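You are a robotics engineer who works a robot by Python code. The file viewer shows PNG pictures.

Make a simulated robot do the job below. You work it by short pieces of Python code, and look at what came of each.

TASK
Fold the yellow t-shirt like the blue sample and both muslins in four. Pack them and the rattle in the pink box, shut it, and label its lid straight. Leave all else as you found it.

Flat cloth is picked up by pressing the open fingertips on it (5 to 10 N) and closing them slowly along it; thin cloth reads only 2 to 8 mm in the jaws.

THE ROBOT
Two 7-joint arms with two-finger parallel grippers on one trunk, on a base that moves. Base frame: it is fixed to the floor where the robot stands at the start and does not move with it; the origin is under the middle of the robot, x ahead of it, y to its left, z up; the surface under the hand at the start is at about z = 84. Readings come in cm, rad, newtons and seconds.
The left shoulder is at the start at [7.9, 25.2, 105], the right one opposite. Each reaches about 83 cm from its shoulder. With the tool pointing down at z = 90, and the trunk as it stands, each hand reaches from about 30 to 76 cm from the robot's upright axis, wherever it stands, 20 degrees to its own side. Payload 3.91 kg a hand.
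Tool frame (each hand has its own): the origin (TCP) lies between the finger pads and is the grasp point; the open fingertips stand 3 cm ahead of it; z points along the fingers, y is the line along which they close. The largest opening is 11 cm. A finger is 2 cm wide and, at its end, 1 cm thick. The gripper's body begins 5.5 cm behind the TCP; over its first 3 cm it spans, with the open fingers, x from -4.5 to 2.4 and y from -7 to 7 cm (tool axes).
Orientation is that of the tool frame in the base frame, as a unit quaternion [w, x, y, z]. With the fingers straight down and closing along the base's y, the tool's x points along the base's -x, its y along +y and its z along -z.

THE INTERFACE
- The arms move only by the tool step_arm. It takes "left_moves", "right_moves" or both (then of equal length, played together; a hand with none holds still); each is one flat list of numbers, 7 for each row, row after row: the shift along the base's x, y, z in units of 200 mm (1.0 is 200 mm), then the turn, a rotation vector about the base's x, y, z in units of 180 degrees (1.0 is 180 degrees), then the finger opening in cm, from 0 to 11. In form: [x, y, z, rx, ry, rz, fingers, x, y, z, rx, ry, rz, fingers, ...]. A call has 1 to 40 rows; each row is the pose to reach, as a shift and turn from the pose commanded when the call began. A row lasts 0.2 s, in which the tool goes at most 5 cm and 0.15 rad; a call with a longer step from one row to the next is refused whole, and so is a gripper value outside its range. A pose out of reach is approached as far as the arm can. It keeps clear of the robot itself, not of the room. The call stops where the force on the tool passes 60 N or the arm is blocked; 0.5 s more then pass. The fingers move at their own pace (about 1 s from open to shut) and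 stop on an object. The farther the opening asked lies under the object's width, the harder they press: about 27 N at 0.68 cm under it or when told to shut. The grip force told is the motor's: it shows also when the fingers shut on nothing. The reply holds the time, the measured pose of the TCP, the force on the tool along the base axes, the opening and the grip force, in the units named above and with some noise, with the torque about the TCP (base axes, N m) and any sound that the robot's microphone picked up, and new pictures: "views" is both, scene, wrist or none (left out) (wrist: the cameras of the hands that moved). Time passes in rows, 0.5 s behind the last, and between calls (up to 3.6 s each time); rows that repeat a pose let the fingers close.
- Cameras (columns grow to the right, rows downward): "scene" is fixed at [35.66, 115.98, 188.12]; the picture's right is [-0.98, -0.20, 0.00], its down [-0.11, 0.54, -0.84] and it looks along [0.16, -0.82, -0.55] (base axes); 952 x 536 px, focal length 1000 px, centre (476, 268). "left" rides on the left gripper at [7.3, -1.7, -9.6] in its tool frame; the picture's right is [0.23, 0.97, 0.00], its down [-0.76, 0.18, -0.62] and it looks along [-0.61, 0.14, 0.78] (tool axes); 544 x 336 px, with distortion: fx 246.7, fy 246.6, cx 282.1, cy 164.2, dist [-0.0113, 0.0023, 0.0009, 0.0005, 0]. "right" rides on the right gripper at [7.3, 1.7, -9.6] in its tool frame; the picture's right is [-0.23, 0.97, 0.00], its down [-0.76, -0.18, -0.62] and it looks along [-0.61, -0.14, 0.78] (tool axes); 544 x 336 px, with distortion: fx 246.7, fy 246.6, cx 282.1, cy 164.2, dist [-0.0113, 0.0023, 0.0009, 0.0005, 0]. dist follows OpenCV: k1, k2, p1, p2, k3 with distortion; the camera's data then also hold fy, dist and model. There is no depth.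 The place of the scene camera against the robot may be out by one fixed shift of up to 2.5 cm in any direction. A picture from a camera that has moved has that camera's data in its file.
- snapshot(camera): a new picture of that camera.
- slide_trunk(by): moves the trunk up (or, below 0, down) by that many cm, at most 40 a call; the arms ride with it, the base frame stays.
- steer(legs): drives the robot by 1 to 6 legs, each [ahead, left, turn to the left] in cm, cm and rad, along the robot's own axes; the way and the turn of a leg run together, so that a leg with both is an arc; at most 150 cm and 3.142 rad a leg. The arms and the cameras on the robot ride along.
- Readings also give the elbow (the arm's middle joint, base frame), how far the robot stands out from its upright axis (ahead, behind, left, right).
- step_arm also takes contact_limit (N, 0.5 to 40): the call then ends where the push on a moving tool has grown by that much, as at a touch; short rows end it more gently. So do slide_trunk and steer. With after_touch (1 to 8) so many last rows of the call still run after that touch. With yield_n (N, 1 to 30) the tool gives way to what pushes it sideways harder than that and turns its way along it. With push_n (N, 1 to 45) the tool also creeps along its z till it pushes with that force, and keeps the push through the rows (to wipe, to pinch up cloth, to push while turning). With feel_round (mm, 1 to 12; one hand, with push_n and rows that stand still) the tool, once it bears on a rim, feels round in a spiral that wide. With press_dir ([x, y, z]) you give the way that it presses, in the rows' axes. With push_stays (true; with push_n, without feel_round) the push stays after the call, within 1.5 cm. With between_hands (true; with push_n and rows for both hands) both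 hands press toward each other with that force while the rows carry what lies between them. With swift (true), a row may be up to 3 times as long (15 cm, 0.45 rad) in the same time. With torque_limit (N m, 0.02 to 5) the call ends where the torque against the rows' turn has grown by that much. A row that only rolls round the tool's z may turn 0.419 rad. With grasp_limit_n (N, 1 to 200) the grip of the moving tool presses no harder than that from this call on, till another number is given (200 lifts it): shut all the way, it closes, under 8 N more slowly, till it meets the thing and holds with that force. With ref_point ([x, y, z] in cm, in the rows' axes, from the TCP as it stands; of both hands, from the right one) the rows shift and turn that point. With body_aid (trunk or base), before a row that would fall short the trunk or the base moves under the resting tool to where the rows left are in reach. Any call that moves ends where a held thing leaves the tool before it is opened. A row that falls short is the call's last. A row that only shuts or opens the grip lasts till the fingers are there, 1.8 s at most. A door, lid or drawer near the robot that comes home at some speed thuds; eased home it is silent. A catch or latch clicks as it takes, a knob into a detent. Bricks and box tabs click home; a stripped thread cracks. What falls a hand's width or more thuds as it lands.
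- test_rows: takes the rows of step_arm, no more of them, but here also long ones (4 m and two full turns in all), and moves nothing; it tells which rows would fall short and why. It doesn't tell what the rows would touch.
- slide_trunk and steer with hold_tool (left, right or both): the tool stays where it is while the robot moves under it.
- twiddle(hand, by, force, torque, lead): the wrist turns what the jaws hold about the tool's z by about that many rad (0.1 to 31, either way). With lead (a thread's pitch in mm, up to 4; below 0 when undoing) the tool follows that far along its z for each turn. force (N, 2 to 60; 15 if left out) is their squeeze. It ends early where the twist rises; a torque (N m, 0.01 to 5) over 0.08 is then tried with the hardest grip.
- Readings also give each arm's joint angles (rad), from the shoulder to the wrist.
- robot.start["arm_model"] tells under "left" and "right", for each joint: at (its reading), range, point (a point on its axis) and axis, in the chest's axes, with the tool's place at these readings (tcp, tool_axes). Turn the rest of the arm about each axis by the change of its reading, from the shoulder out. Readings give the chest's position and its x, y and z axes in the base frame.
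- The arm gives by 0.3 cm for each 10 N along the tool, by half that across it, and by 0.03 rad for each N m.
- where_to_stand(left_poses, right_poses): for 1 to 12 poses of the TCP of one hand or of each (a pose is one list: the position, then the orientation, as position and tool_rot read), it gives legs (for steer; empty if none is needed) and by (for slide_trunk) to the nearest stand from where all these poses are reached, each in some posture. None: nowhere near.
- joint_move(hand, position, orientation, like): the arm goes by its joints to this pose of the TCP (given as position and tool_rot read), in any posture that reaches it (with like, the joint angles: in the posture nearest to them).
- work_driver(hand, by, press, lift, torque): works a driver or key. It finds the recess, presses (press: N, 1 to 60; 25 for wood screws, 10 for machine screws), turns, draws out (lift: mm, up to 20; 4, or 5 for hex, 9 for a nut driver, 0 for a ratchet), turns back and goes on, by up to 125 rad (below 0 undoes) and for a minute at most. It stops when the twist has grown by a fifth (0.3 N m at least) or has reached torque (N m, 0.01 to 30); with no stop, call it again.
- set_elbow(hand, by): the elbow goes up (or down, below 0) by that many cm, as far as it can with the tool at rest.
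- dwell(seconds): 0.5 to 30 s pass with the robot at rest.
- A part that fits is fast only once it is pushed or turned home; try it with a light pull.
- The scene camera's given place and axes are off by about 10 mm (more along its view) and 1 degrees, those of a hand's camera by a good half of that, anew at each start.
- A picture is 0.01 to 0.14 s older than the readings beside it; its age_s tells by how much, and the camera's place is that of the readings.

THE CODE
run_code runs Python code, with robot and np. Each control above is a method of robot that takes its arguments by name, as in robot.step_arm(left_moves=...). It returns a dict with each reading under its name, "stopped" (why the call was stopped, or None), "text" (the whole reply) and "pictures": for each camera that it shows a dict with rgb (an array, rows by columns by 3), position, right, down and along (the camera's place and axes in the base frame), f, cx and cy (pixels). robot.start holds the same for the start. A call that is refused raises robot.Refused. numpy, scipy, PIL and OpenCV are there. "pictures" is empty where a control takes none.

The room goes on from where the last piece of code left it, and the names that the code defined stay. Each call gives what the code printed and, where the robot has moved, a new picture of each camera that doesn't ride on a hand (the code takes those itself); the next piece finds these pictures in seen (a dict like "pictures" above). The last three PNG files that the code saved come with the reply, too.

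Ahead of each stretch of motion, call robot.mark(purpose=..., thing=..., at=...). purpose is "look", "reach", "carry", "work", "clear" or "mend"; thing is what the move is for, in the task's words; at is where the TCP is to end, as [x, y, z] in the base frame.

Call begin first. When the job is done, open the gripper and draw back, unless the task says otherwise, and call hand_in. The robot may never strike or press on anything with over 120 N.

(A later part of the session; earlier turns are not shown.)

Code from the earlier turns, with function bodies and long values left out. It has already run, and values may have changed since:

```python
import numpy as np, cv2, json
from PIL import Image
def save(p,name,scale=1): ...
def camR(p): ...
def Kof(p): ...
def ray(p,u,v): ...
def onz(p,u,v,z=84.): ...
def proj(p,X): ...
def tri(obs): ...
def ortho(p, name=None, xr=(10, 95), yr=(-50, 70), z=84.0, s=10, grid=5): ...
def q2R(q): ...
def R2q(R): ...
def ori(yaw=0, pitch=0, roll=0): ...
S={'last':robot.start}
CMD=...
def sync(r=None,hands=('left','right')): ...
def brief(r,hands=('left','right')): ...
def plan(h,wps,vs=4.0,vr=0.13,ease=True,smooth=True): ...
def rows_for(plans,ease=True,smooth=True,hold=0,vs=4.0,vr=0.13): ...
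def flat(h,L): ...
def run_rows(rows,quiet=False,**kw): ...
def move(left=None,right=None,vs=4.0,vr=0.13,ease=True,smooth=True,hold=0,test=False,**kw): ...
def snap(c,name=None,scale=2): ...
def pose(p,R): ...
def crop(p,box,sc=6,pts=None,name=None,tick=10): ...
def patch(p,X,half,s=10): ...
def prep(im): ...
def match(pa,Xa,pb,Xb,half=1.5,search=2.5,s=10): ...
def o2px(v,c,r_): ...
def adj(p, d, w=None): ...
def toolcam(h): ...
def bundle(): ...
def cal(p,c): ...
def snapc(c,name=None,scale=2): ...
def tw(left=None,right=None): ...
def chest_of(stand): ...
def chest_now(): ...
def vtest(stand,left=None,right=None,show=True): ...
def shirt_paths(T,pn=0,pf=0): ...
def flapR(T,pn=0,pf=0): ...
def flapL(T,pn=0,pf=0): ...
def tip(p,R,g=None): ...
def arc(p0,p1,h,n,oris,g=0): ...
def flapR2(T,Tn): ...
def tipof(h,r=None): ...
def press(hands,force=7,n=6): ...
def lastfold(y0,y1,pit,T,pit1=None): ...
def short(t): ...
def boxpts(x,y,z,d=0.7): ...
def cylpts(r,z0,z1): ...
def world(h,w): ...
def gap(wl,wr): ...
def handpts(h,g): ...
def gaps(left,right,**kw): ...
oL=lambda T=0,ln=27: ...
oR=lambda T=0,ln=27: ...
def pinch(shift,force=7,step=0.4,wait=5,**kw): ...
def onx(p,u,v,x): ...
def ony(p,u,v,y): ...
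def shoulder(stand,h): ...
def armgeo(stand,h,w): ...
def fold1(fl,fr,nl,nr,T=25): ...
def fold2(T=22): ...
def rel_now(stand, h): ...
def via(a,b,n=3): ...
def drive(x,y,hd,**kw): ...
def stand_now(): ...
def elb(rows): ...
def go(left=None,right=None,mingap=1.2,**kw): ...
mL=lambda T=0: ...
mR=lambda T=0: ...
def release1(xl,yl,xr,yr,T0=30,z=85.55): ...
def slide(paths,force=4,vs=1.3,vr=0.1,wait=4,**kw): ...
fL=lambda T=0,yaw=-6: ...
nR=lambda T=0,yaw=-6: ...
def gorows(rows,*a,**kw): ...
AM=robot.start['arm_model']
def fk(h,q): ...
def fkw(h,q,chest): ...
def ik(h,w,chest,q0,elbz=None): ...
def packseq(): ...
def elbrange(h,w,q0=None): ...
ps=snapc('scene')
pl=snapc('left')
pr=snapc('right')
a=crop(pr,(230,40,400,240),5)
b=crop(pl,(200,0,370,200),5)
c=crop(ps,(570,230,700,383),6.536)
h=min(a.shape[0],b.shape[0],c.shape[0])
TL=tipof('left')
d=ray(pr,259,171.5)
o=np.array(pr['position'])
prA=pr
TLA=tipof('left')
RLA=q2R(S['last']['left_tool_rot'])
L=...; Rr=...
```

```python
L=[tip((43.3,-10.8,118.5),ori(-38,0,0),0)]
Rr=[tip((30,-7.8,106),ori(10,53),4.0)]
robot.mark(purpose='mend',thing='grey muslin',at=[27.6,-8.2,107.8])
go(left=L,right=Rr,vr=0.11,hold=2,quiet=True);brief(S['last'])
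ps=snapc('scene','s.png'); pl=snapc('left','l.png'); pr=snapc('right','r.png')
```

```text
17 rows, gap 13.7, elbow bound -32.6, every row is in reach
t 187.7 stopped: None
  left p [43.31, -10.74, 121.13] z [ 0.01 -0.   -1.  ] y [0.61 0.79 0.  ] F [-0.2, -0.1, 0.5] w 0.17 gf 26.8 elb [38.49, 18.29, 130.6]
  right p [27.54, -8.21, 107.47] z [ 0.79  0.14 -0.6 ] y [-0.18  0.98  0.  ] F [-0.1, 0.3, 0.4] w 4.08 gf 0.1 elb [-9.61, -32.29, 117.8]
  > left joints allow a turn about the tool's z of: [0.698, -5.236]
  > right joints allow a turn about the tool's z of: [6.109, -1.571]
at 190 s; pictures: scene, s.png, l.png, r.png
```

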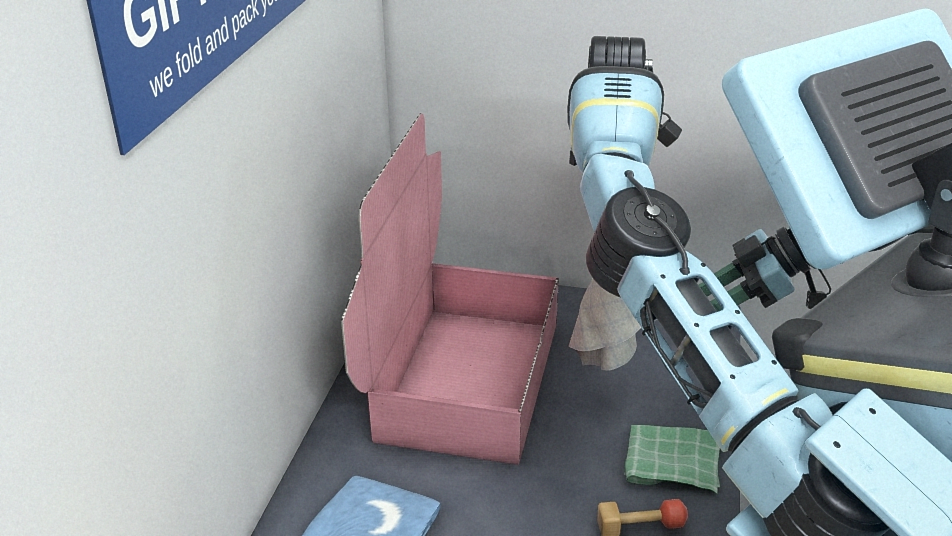

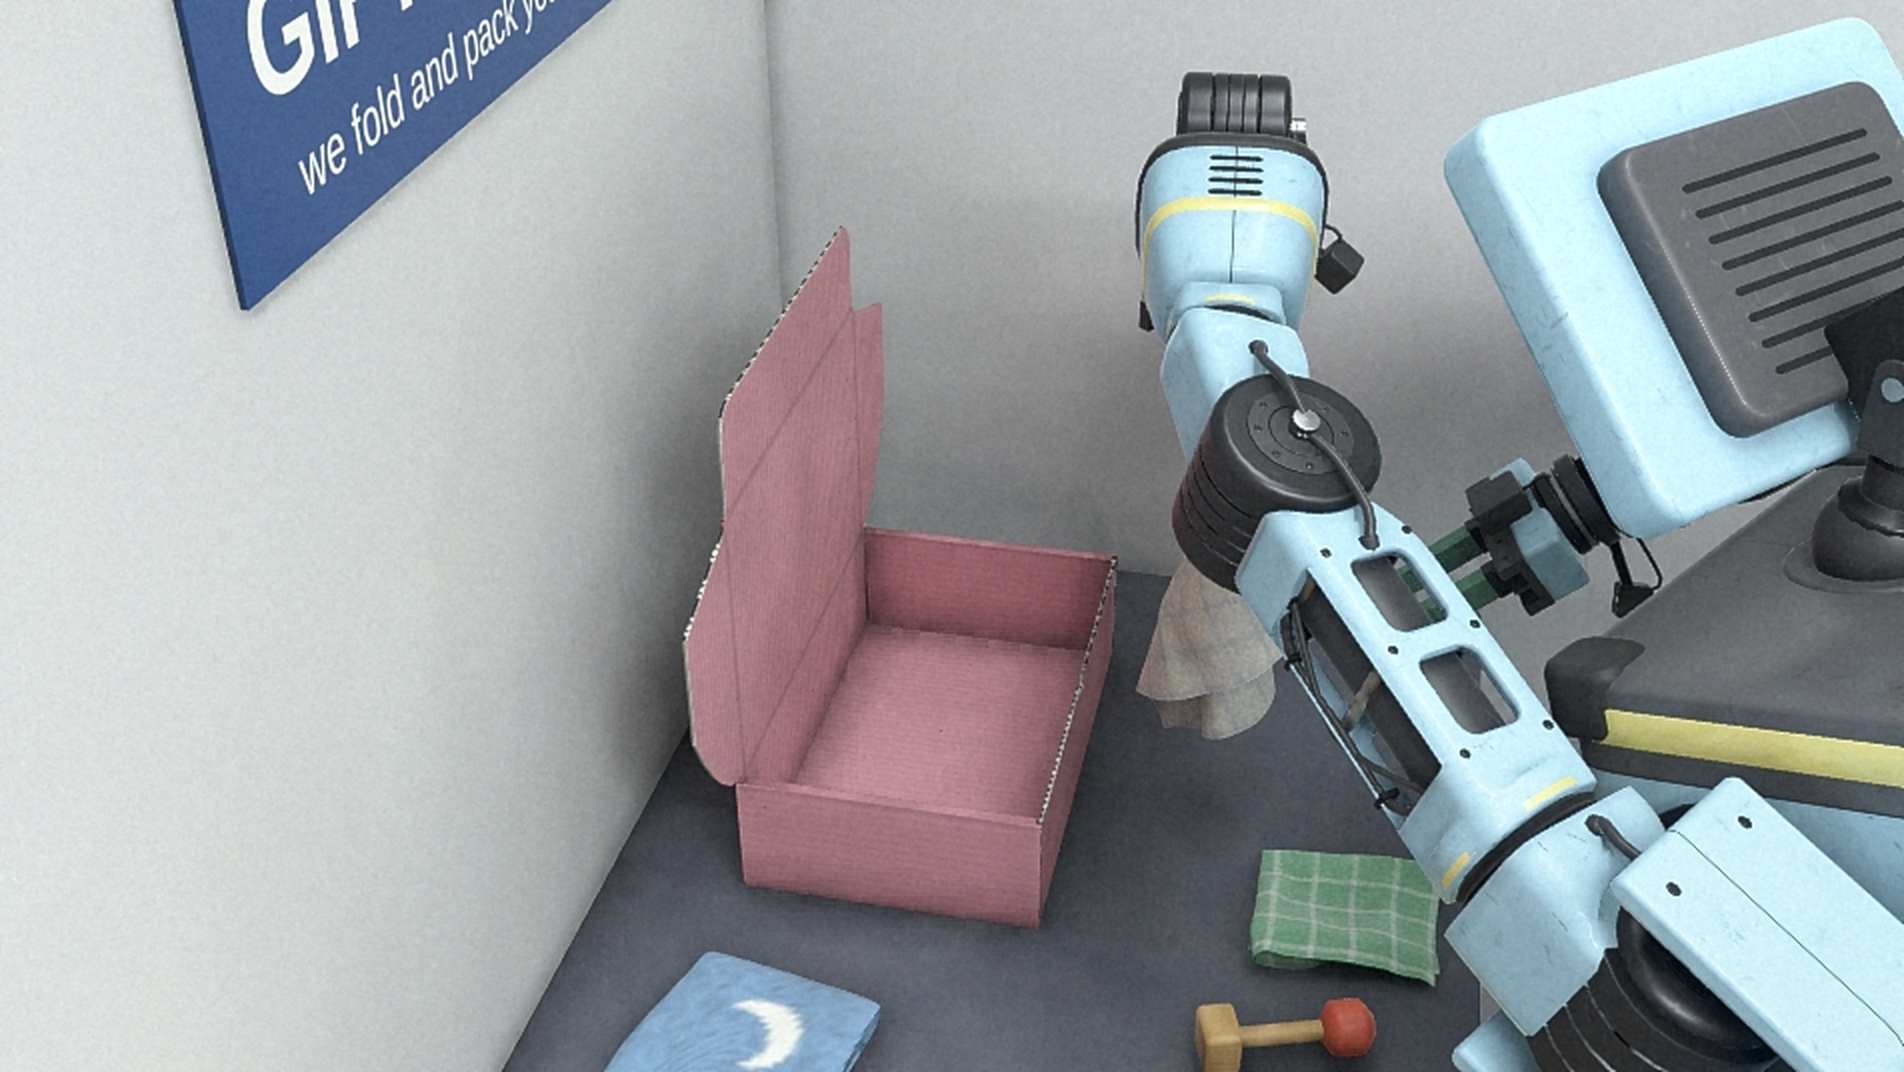

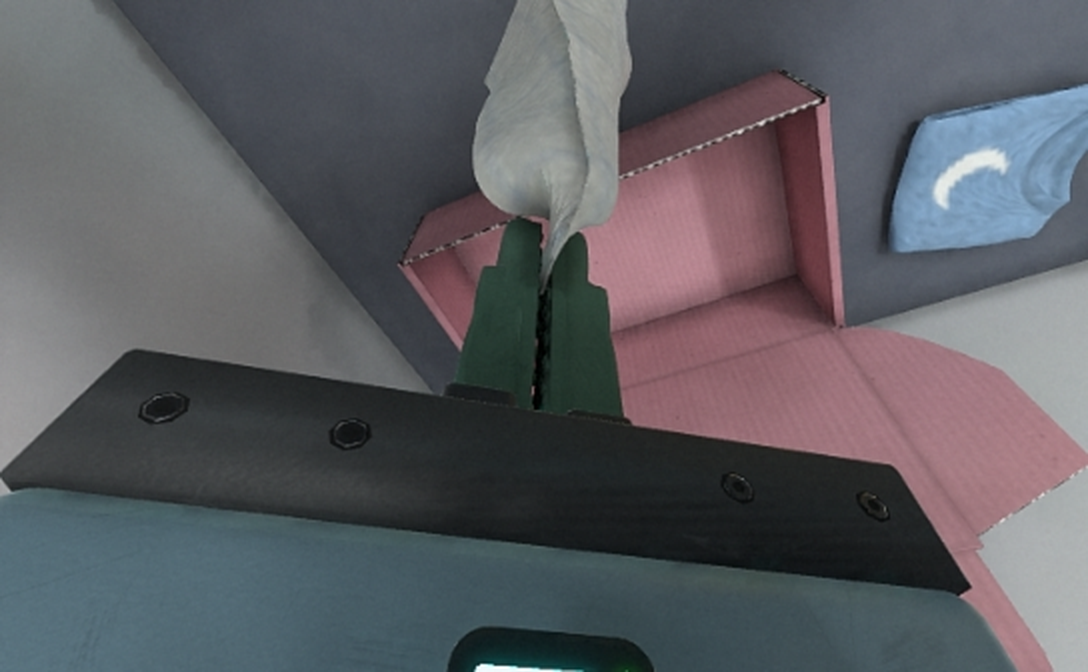

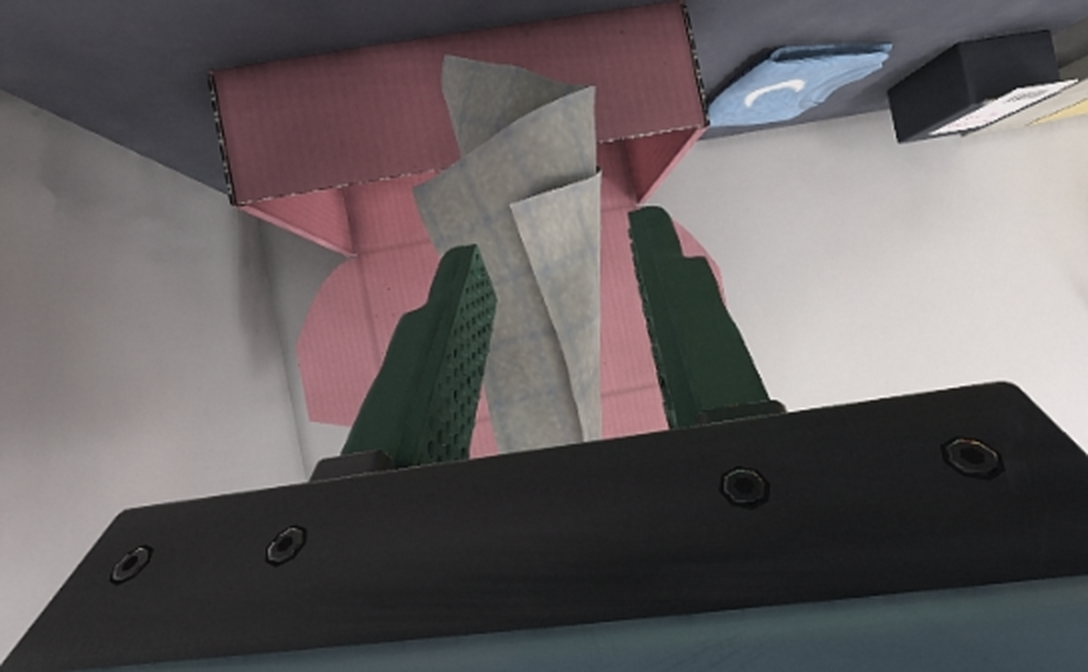

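```python
pr=snapc('right');ps=snapc('scene');pl=snapc('left')
TL=tipof('left');RL=q2R(S['last']['left_tool_rot']);Q=RL*RLA.inv()
pA=dict(prA);pA['position']=TL+Q.apply(np.array(prA['position'])-TLA)
for k in('right','down','along'):pA[k]=Q.apply(np.array(prA[k]))
crop(pr,(190,15,340,230),5,name='c.png')
print('corner',tri([(pr,255.5,102),(pA,261.5,171)]))
print('opp',tri([(pr,223,27.5),(pA,331.5,56.5)]), tri([(pr,223,27.5),(ps,583,364)]))
print('fold',tri([(pr,300.5,85.5),(pA,366,83)]))
print('fold2',tri([(pr,297.5,43),(pA,319.5,60)]),tri([(pr,297.5,43),(pA,366,83)]))
print('other',tri([(pr,206.5,93.5),(ps,568,346)]))
d=ray(pr,255.5,102);o=np.array(pr['position']);print(o,d)
for t in range(14,28,2):
    X=o+d*t;print(t,np.round(X,1),round(np.linalg.norm(X-TL),1),np.round(proj(pl,X)[0]),np.round(proj(ps,X)[0]))
crop(ps,(550,250,730,390),6,name='d.png');
```

```text
corner (array([ 35.75877651,  -8.92549081, 102.46196473]), [array([-0. ,  0.5]), array([-0.2, -0.4])])
opp (array([ 44.87264879, -11.28417554,  90.69294443]), [array([ 0.2, -1.3]), array([0.7, 1.2])]) (array([ 45.75380622, -11.36526713,  90.20722494]), [array([ 0.4, -1.1]), array([-0.2, -0.8])])
fold (array([44.75726568, -3.54433739, 98.77337046]), [array([ 0.6, -2.7]), array([1.8, 3.9])])
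fold2 (array([41.76187189, -3.74569493, 95.66973596]), [array([-0.5,  1.6]), array([-1.1, -1.8])]) (array([44.19297929, -3.88798329, 96.38249575]), [array([-2.6, 18.1]), array([-14.1, -20.8])])
other (array([ 48.65599604, -13.92022608,  94.64529317]), [array([  8.1, -18.5]), array([ -0.7, -16.6])])
[ 16.10053062  -8.36627573 107.54177197] [ 0.9673614  -0.02708791 -0.25194874]
14 [ 29.6  -8.7 104. ] 19.8 [ 219. -140.] [695. 311.]
16 [ 31.6  -8.8 103.5] 18.9 [ 234. -102.] [681. 312.]
18 [ 33.5  -8.9 103. ] 18.1 [246. -70.] [667. 314.]
20 [ 35.4  -8.9 102.5] 17.6 [257. -42.] [654. 315.]
22 [ 37.4  -9.  102. ] 17.3 [266. -18.] [641. 316.]
24 [ 39.3  -9.  101.5] 17.2 [274.   4.] [627. 318.]
26 [ 41.3  -9.1 101. ] 17.3 [281.  23.] [614. 319.]
at 190 s; pictures: c.png, d.png
```

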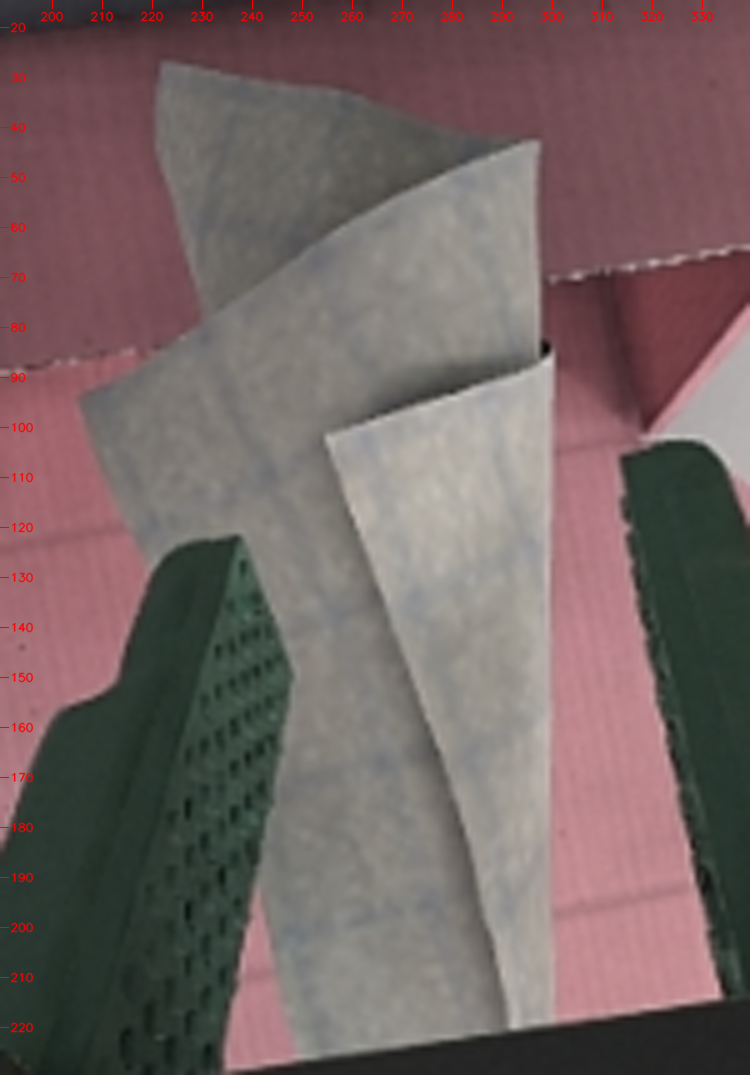

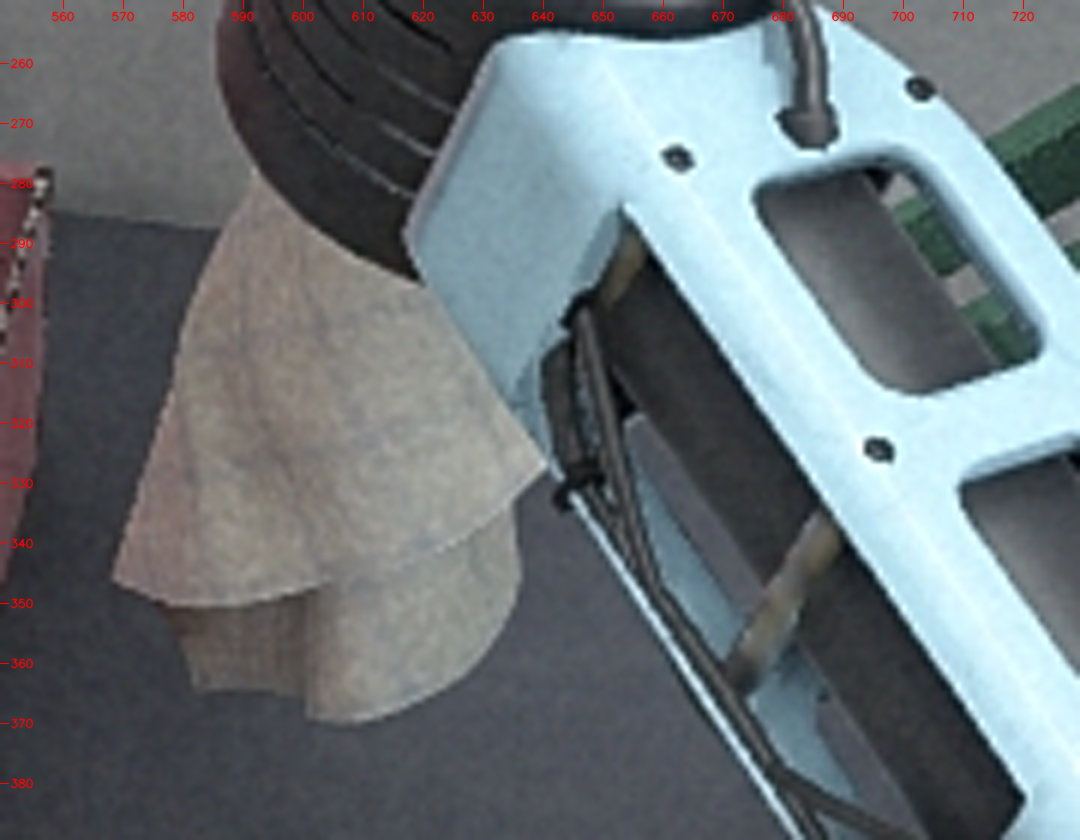

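```python
C=tri([(pr,255.5,102),(pA,261.5,171)])[0]
def ldir(o1,o2):
    n=[np.cross(ray(p,*a),ray(p,*b)) for p,a,b in(o1,o2)]
    d=np.cross(*n);d/=np.linalg.norm(d);return d
e1=ldir((pr,(255.5,102),(270,144)),(pA,(261.5,171),(276,195)));e1*=np.sign(e1[2])
e2=ldir((pr,(255.5,102),(280,93.5)),(pA,(261.5,171),(285,142)));e2*=np.sign(e2[0])
n=np.cross(e2,e1);n/=np.linalg.norm(n)
print(e1,e2,n,np.degrees(np.arccos(e1@e2)))
for ry,rp,rr in [(25,60,0),(30,62,0),(35,62,0),(30,65,10)]:
    R=ori(ry,rp,rr);x,y,z=R.as_matrix().T
    T=C+2.3*z-0.8*x
    print(ry,rp,np.round(T,1),'y.n',round(y@n,2),'z.e2',round(z@e2,2),'x.e1',round(x@e1,2))
    go(right=[tip(T-4*z,R,4),tip(T,R,4)],dry=True)
```

```text
[0.38661474 0.14423223 0.91089303] [ 0.55860881  0.78212477 -0.27611056] [ 0.75451169 -0.61742711 -0.22247668] 85.5685209530181
25 60 [ 37.9  -7.9 102. ] y.n -0.88 z.e2 0.86 x.e1 -0.99
5 rows, gap 11.6, elbow bound -32.7, every row is in reach
NOT MOVED
30 62 [ 37.8  -7.7 102.1] y.n -0.91 z.e2 0.9 x.e1 -1.0
5 rows, gap 11.7, elbow bound -32.7, every row is in reach
NOT MOVED
35 62 [ 37.7  -7.5 102.1] y.n -0.94 z.e2 0.93 x.e1 -0.99
6 rows, gap 11.4, elbow bound -32.7, every row is in reach
NOT MOVED
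30 65 [ 37.8  -7.7 102.2] y.n -0.94 z.e2 0.94 x.e1 -1.0
6 rows, gap 12.3, elbow bound -32.7, every row is in reach
NOT MOVED
at 190 s; pictures: scene
```

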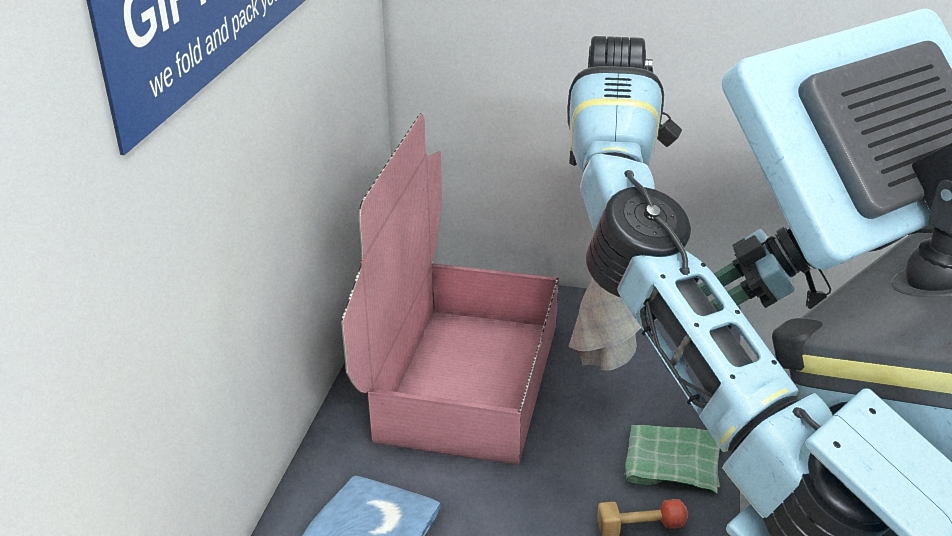

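```python
R=ori(35,67,10);x,y,z=R.as_matrix().T
T=C+2.0*z-0.6*x+np.array([0,0,0.3])
robot.mark(purpose='mend',thing='grey muslin',at=[float(v) for v in T-3*z])
go(right=[tip(T-4*z,R,3.4),tip(T,R,3.2)],vs=2.2,quiet=True);brief(S['last'],['right']);print(T,tipof('right'))
ps=snapc('scene'); pl=snapc('left','l.png'); pr2=snapc('right','r.png')
print(proj(pr2,C))
```

```text
7 rows, gap 12.4, elbow bound -32.7, every row is in reach
t 193.7 stopped: None
  right p [35.21, -9.51, 103.4] z [ 0.71  0.58 -0.39] y [-0.57  0.81  0.17] F [0.0, 0.3, 0.1] w 3.17 gf 0.3 elb [-3.0, -30.49, 126.41]
  > right joints allow a turn about the tool's z of: [5.411, -1.222]
[ 37.43605991  -7.70246592 102.53628683] [ 37.35284257  -7.7578467  102.24320074]
[[273.44895463 139.38896838]]
at 194 s; pictures: scene, l.png, r.png
```

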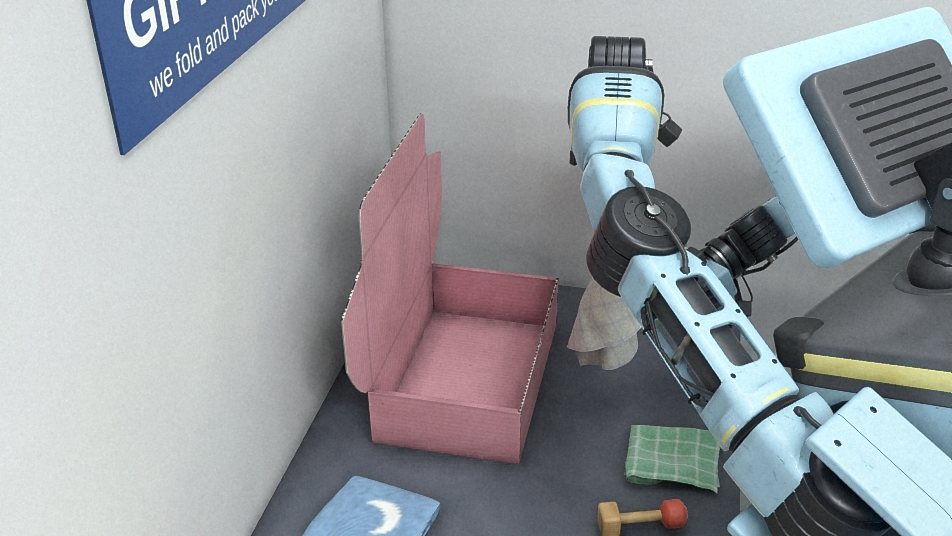

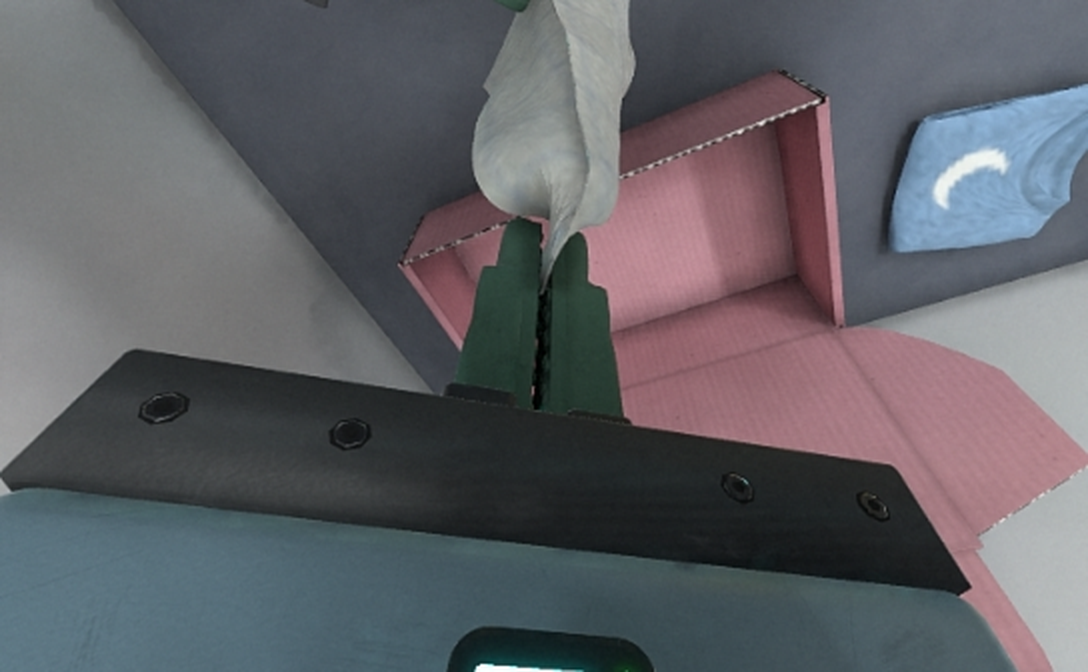

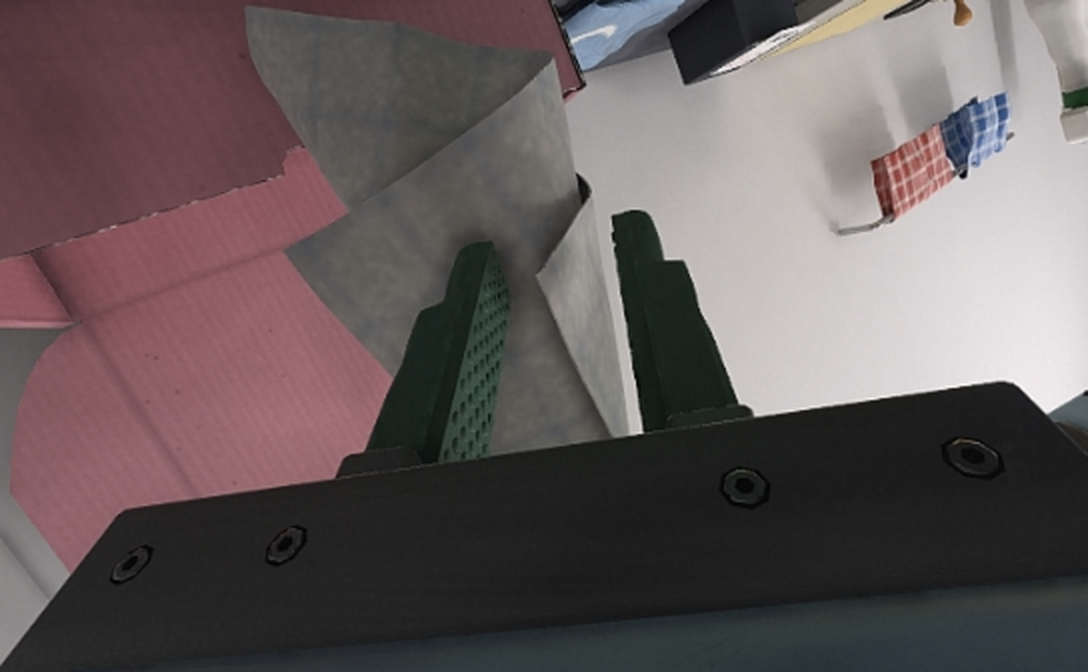

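```python
print(tri([(pr2,268.5,137.5),(pr,255.5,102),(pA,261.5,171)]))
c=CMD['right']
r=run_rows({'right':[(c['p'],c['R'],0.)]*2},quiet=True); brief(r); CMD['right']['g']=0
pr3=snapc('right','r.png')
```

```text
(array([ 35.8100687 ,  -9.00900505, 102.39210223]), [array([2.5, 1.3]), array([-1.2, -0. ]), array([ 0.4, -1.1])])
t 194.7 stopped: None
  left p [43.33, -10.75, 121.12] z [ 0. -0. -1.] y [ 0.61  0.79 -0.  ] F [-0.1, -0.2, -0.1] w 0.17 gf 27.0 elb [38.51, 18.3, 130.71]
  right p [35.21, -9.51, 103.4] z [ 0.71  0.58 -0.39] y [-0.57  0.81  0.17] F [-0.1, 0.3, 0.1] w 0.17 gf 27.2 elb [-3.0, -30.49, 126.41]
  > right joints allow a turn about the tool's z of: [5.411, -1.222]
at 195 s; pictures: scene, r.png
```

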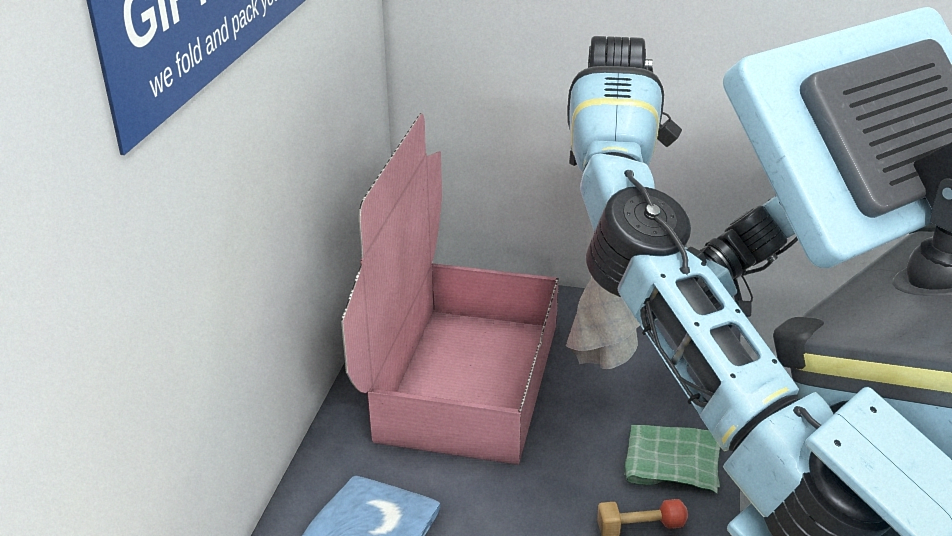

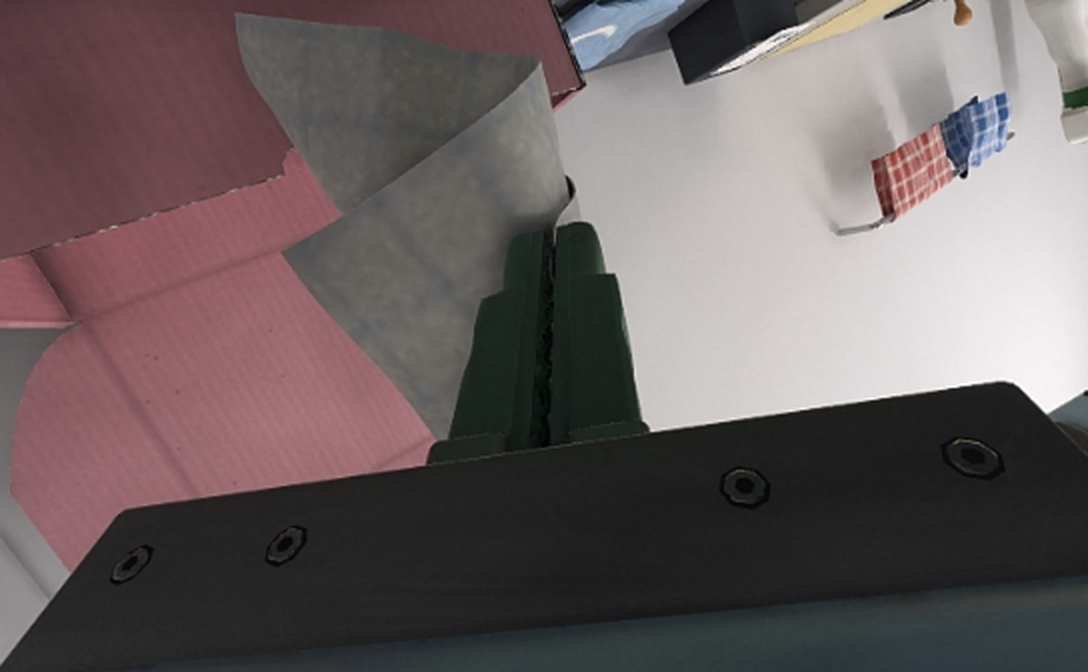

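```python
L=[tip((45.5,-10,117),ori(-22,4),0),tip((47,-8.5,112),ori(0,8),0)]
Rr=[tip((30,-8.5,106.5),ori(15,40,4),0),tip((26.8,-8.5,112),ori(0,8),0)]
robot.mark(purpose='mend',thing='grey muslin',at=[46.6,-8.5,115])
go(left=L,right=Rr,vs=2.5,hold=1,quiet=True);brief(S['last'])
ps=snapc('scene','s.png'); pl=snapc('left','l.png'); pr=snapc('right','r.png')
```

```text
11 rows, gap 5.5, elbow bound -32.6, every row is in reach
t 197.7 stopped: None
  left p [46.63, -8.45, 114.57] z [ 0.15 -0.   -0.99] y [ 0.  1. -0.] F [0.0, -0.3, 0.0] w 0.17 gf 27.1 elb [43.3, 22.1, 128.5]
  right p [26.27, -8.56, 114.68] z [ 0.14  0.01 -0.99] y [-0.    1.    0.01] F [-0.5, 0.0, -0.3] w 0.17 gf 27.0 elb [-2.69, -23.49, 139.8]
  > left joints allow a turn about the tool's z of: [1.396, -4.538]
  > right joints allow a turn about the tool's z of: [5.585, -0.524]
at 200 s; pictures: scene, s.png, l.png, r.png
```

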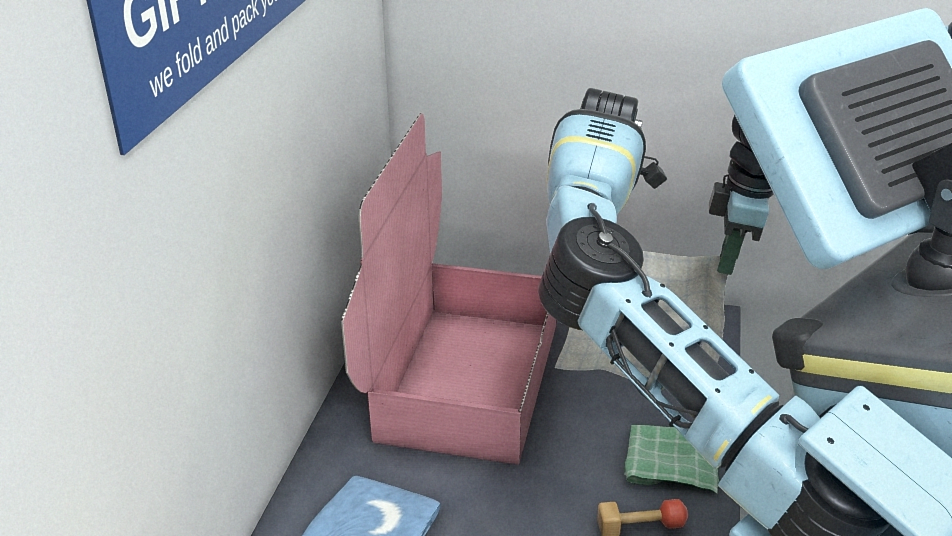

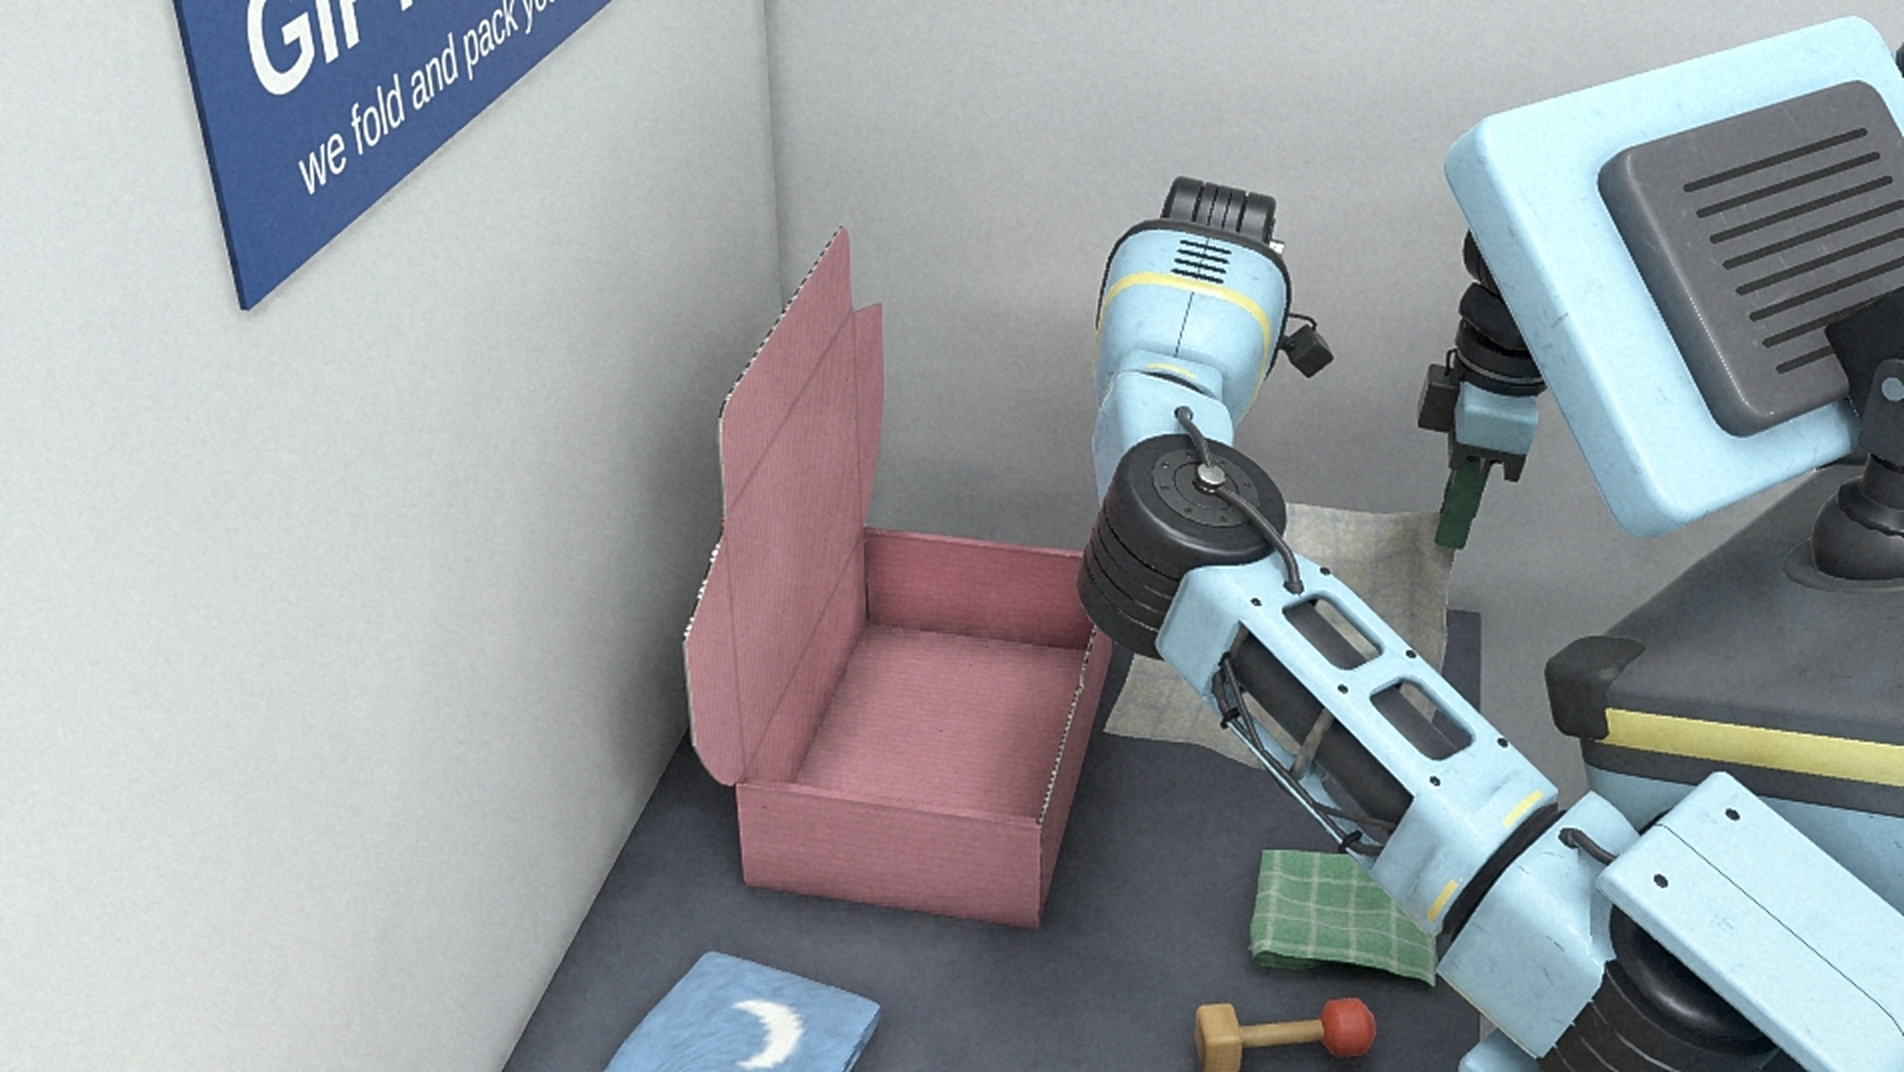

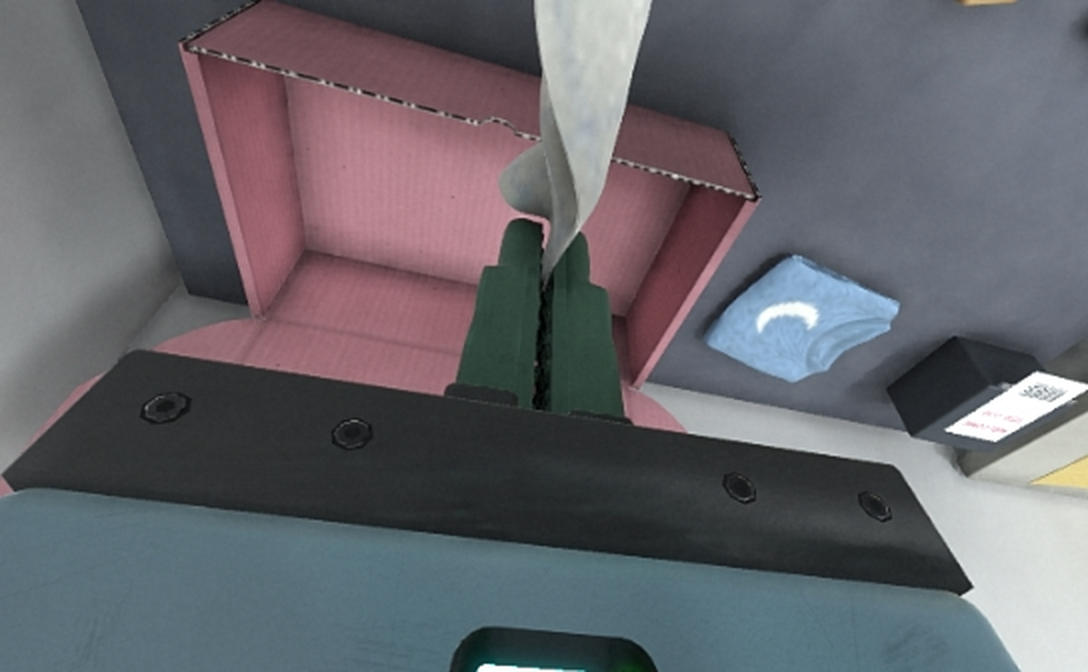

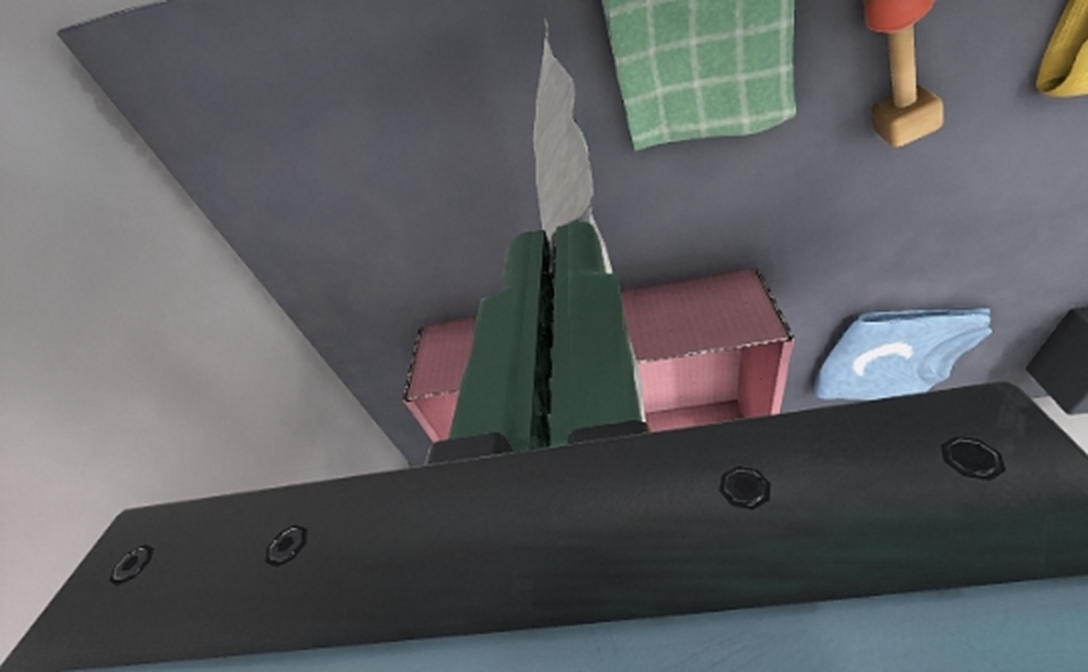

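```python
ps=snapc('scene');pl=snapc('left');pr=snapc('right')
crop(ps,(540,230,760,400),6,name='d.png')
print('far bottom',ony(ps,553,367,-8.5),'top edge',ony(ps,645,252.5,-8.5),ony(ps,680,256,-8.5),ony(ps,718,256,-8.5),'side',ony(ps,724,300,-8.5),ony(ps,722,330,-8.5),ony(ps,632,385,-8.5))
for z in(88,89,90,91,92):print(z,onz(pr,273,10,z))
print(tipof('left'),tipof('right'))
a=crop(pl,(220,0,350,170),6);b=crop(pr,(230,0,340,170),6);Image.fromarray(np.hstack([a,b])).save('c.png')
```

```text
far bottom [50.17096758 -8.5        91.07746653] top edge [ 37.56142118  -8.5        113.42528024] [ 32.63844765  -8.5        113.34032568] [ 27.42386869  -8.5        113.8726198 ] side [ 25.75758584  -8.5        106.5690255 ] [ 25.43417286  -8.5        101.26318443] [37.75468155 -8.5        89.18625225]
88 [26.51135276 -8.6493083  88.        ]
89 [26.27439924 -8.59575867 89.        ]
90 [26.03744573 -8.54220903 90.        ]
91 [25.80049221 -8.4886594  91.        ]
92 [25.56353869 -8.43510977 92.        ]
[ 47.06697353  -8.46197188 111.60201907] [ 26.68281483  -8.54122261 111.70859775]
at 200 s; pictures: d.png, c.png
```

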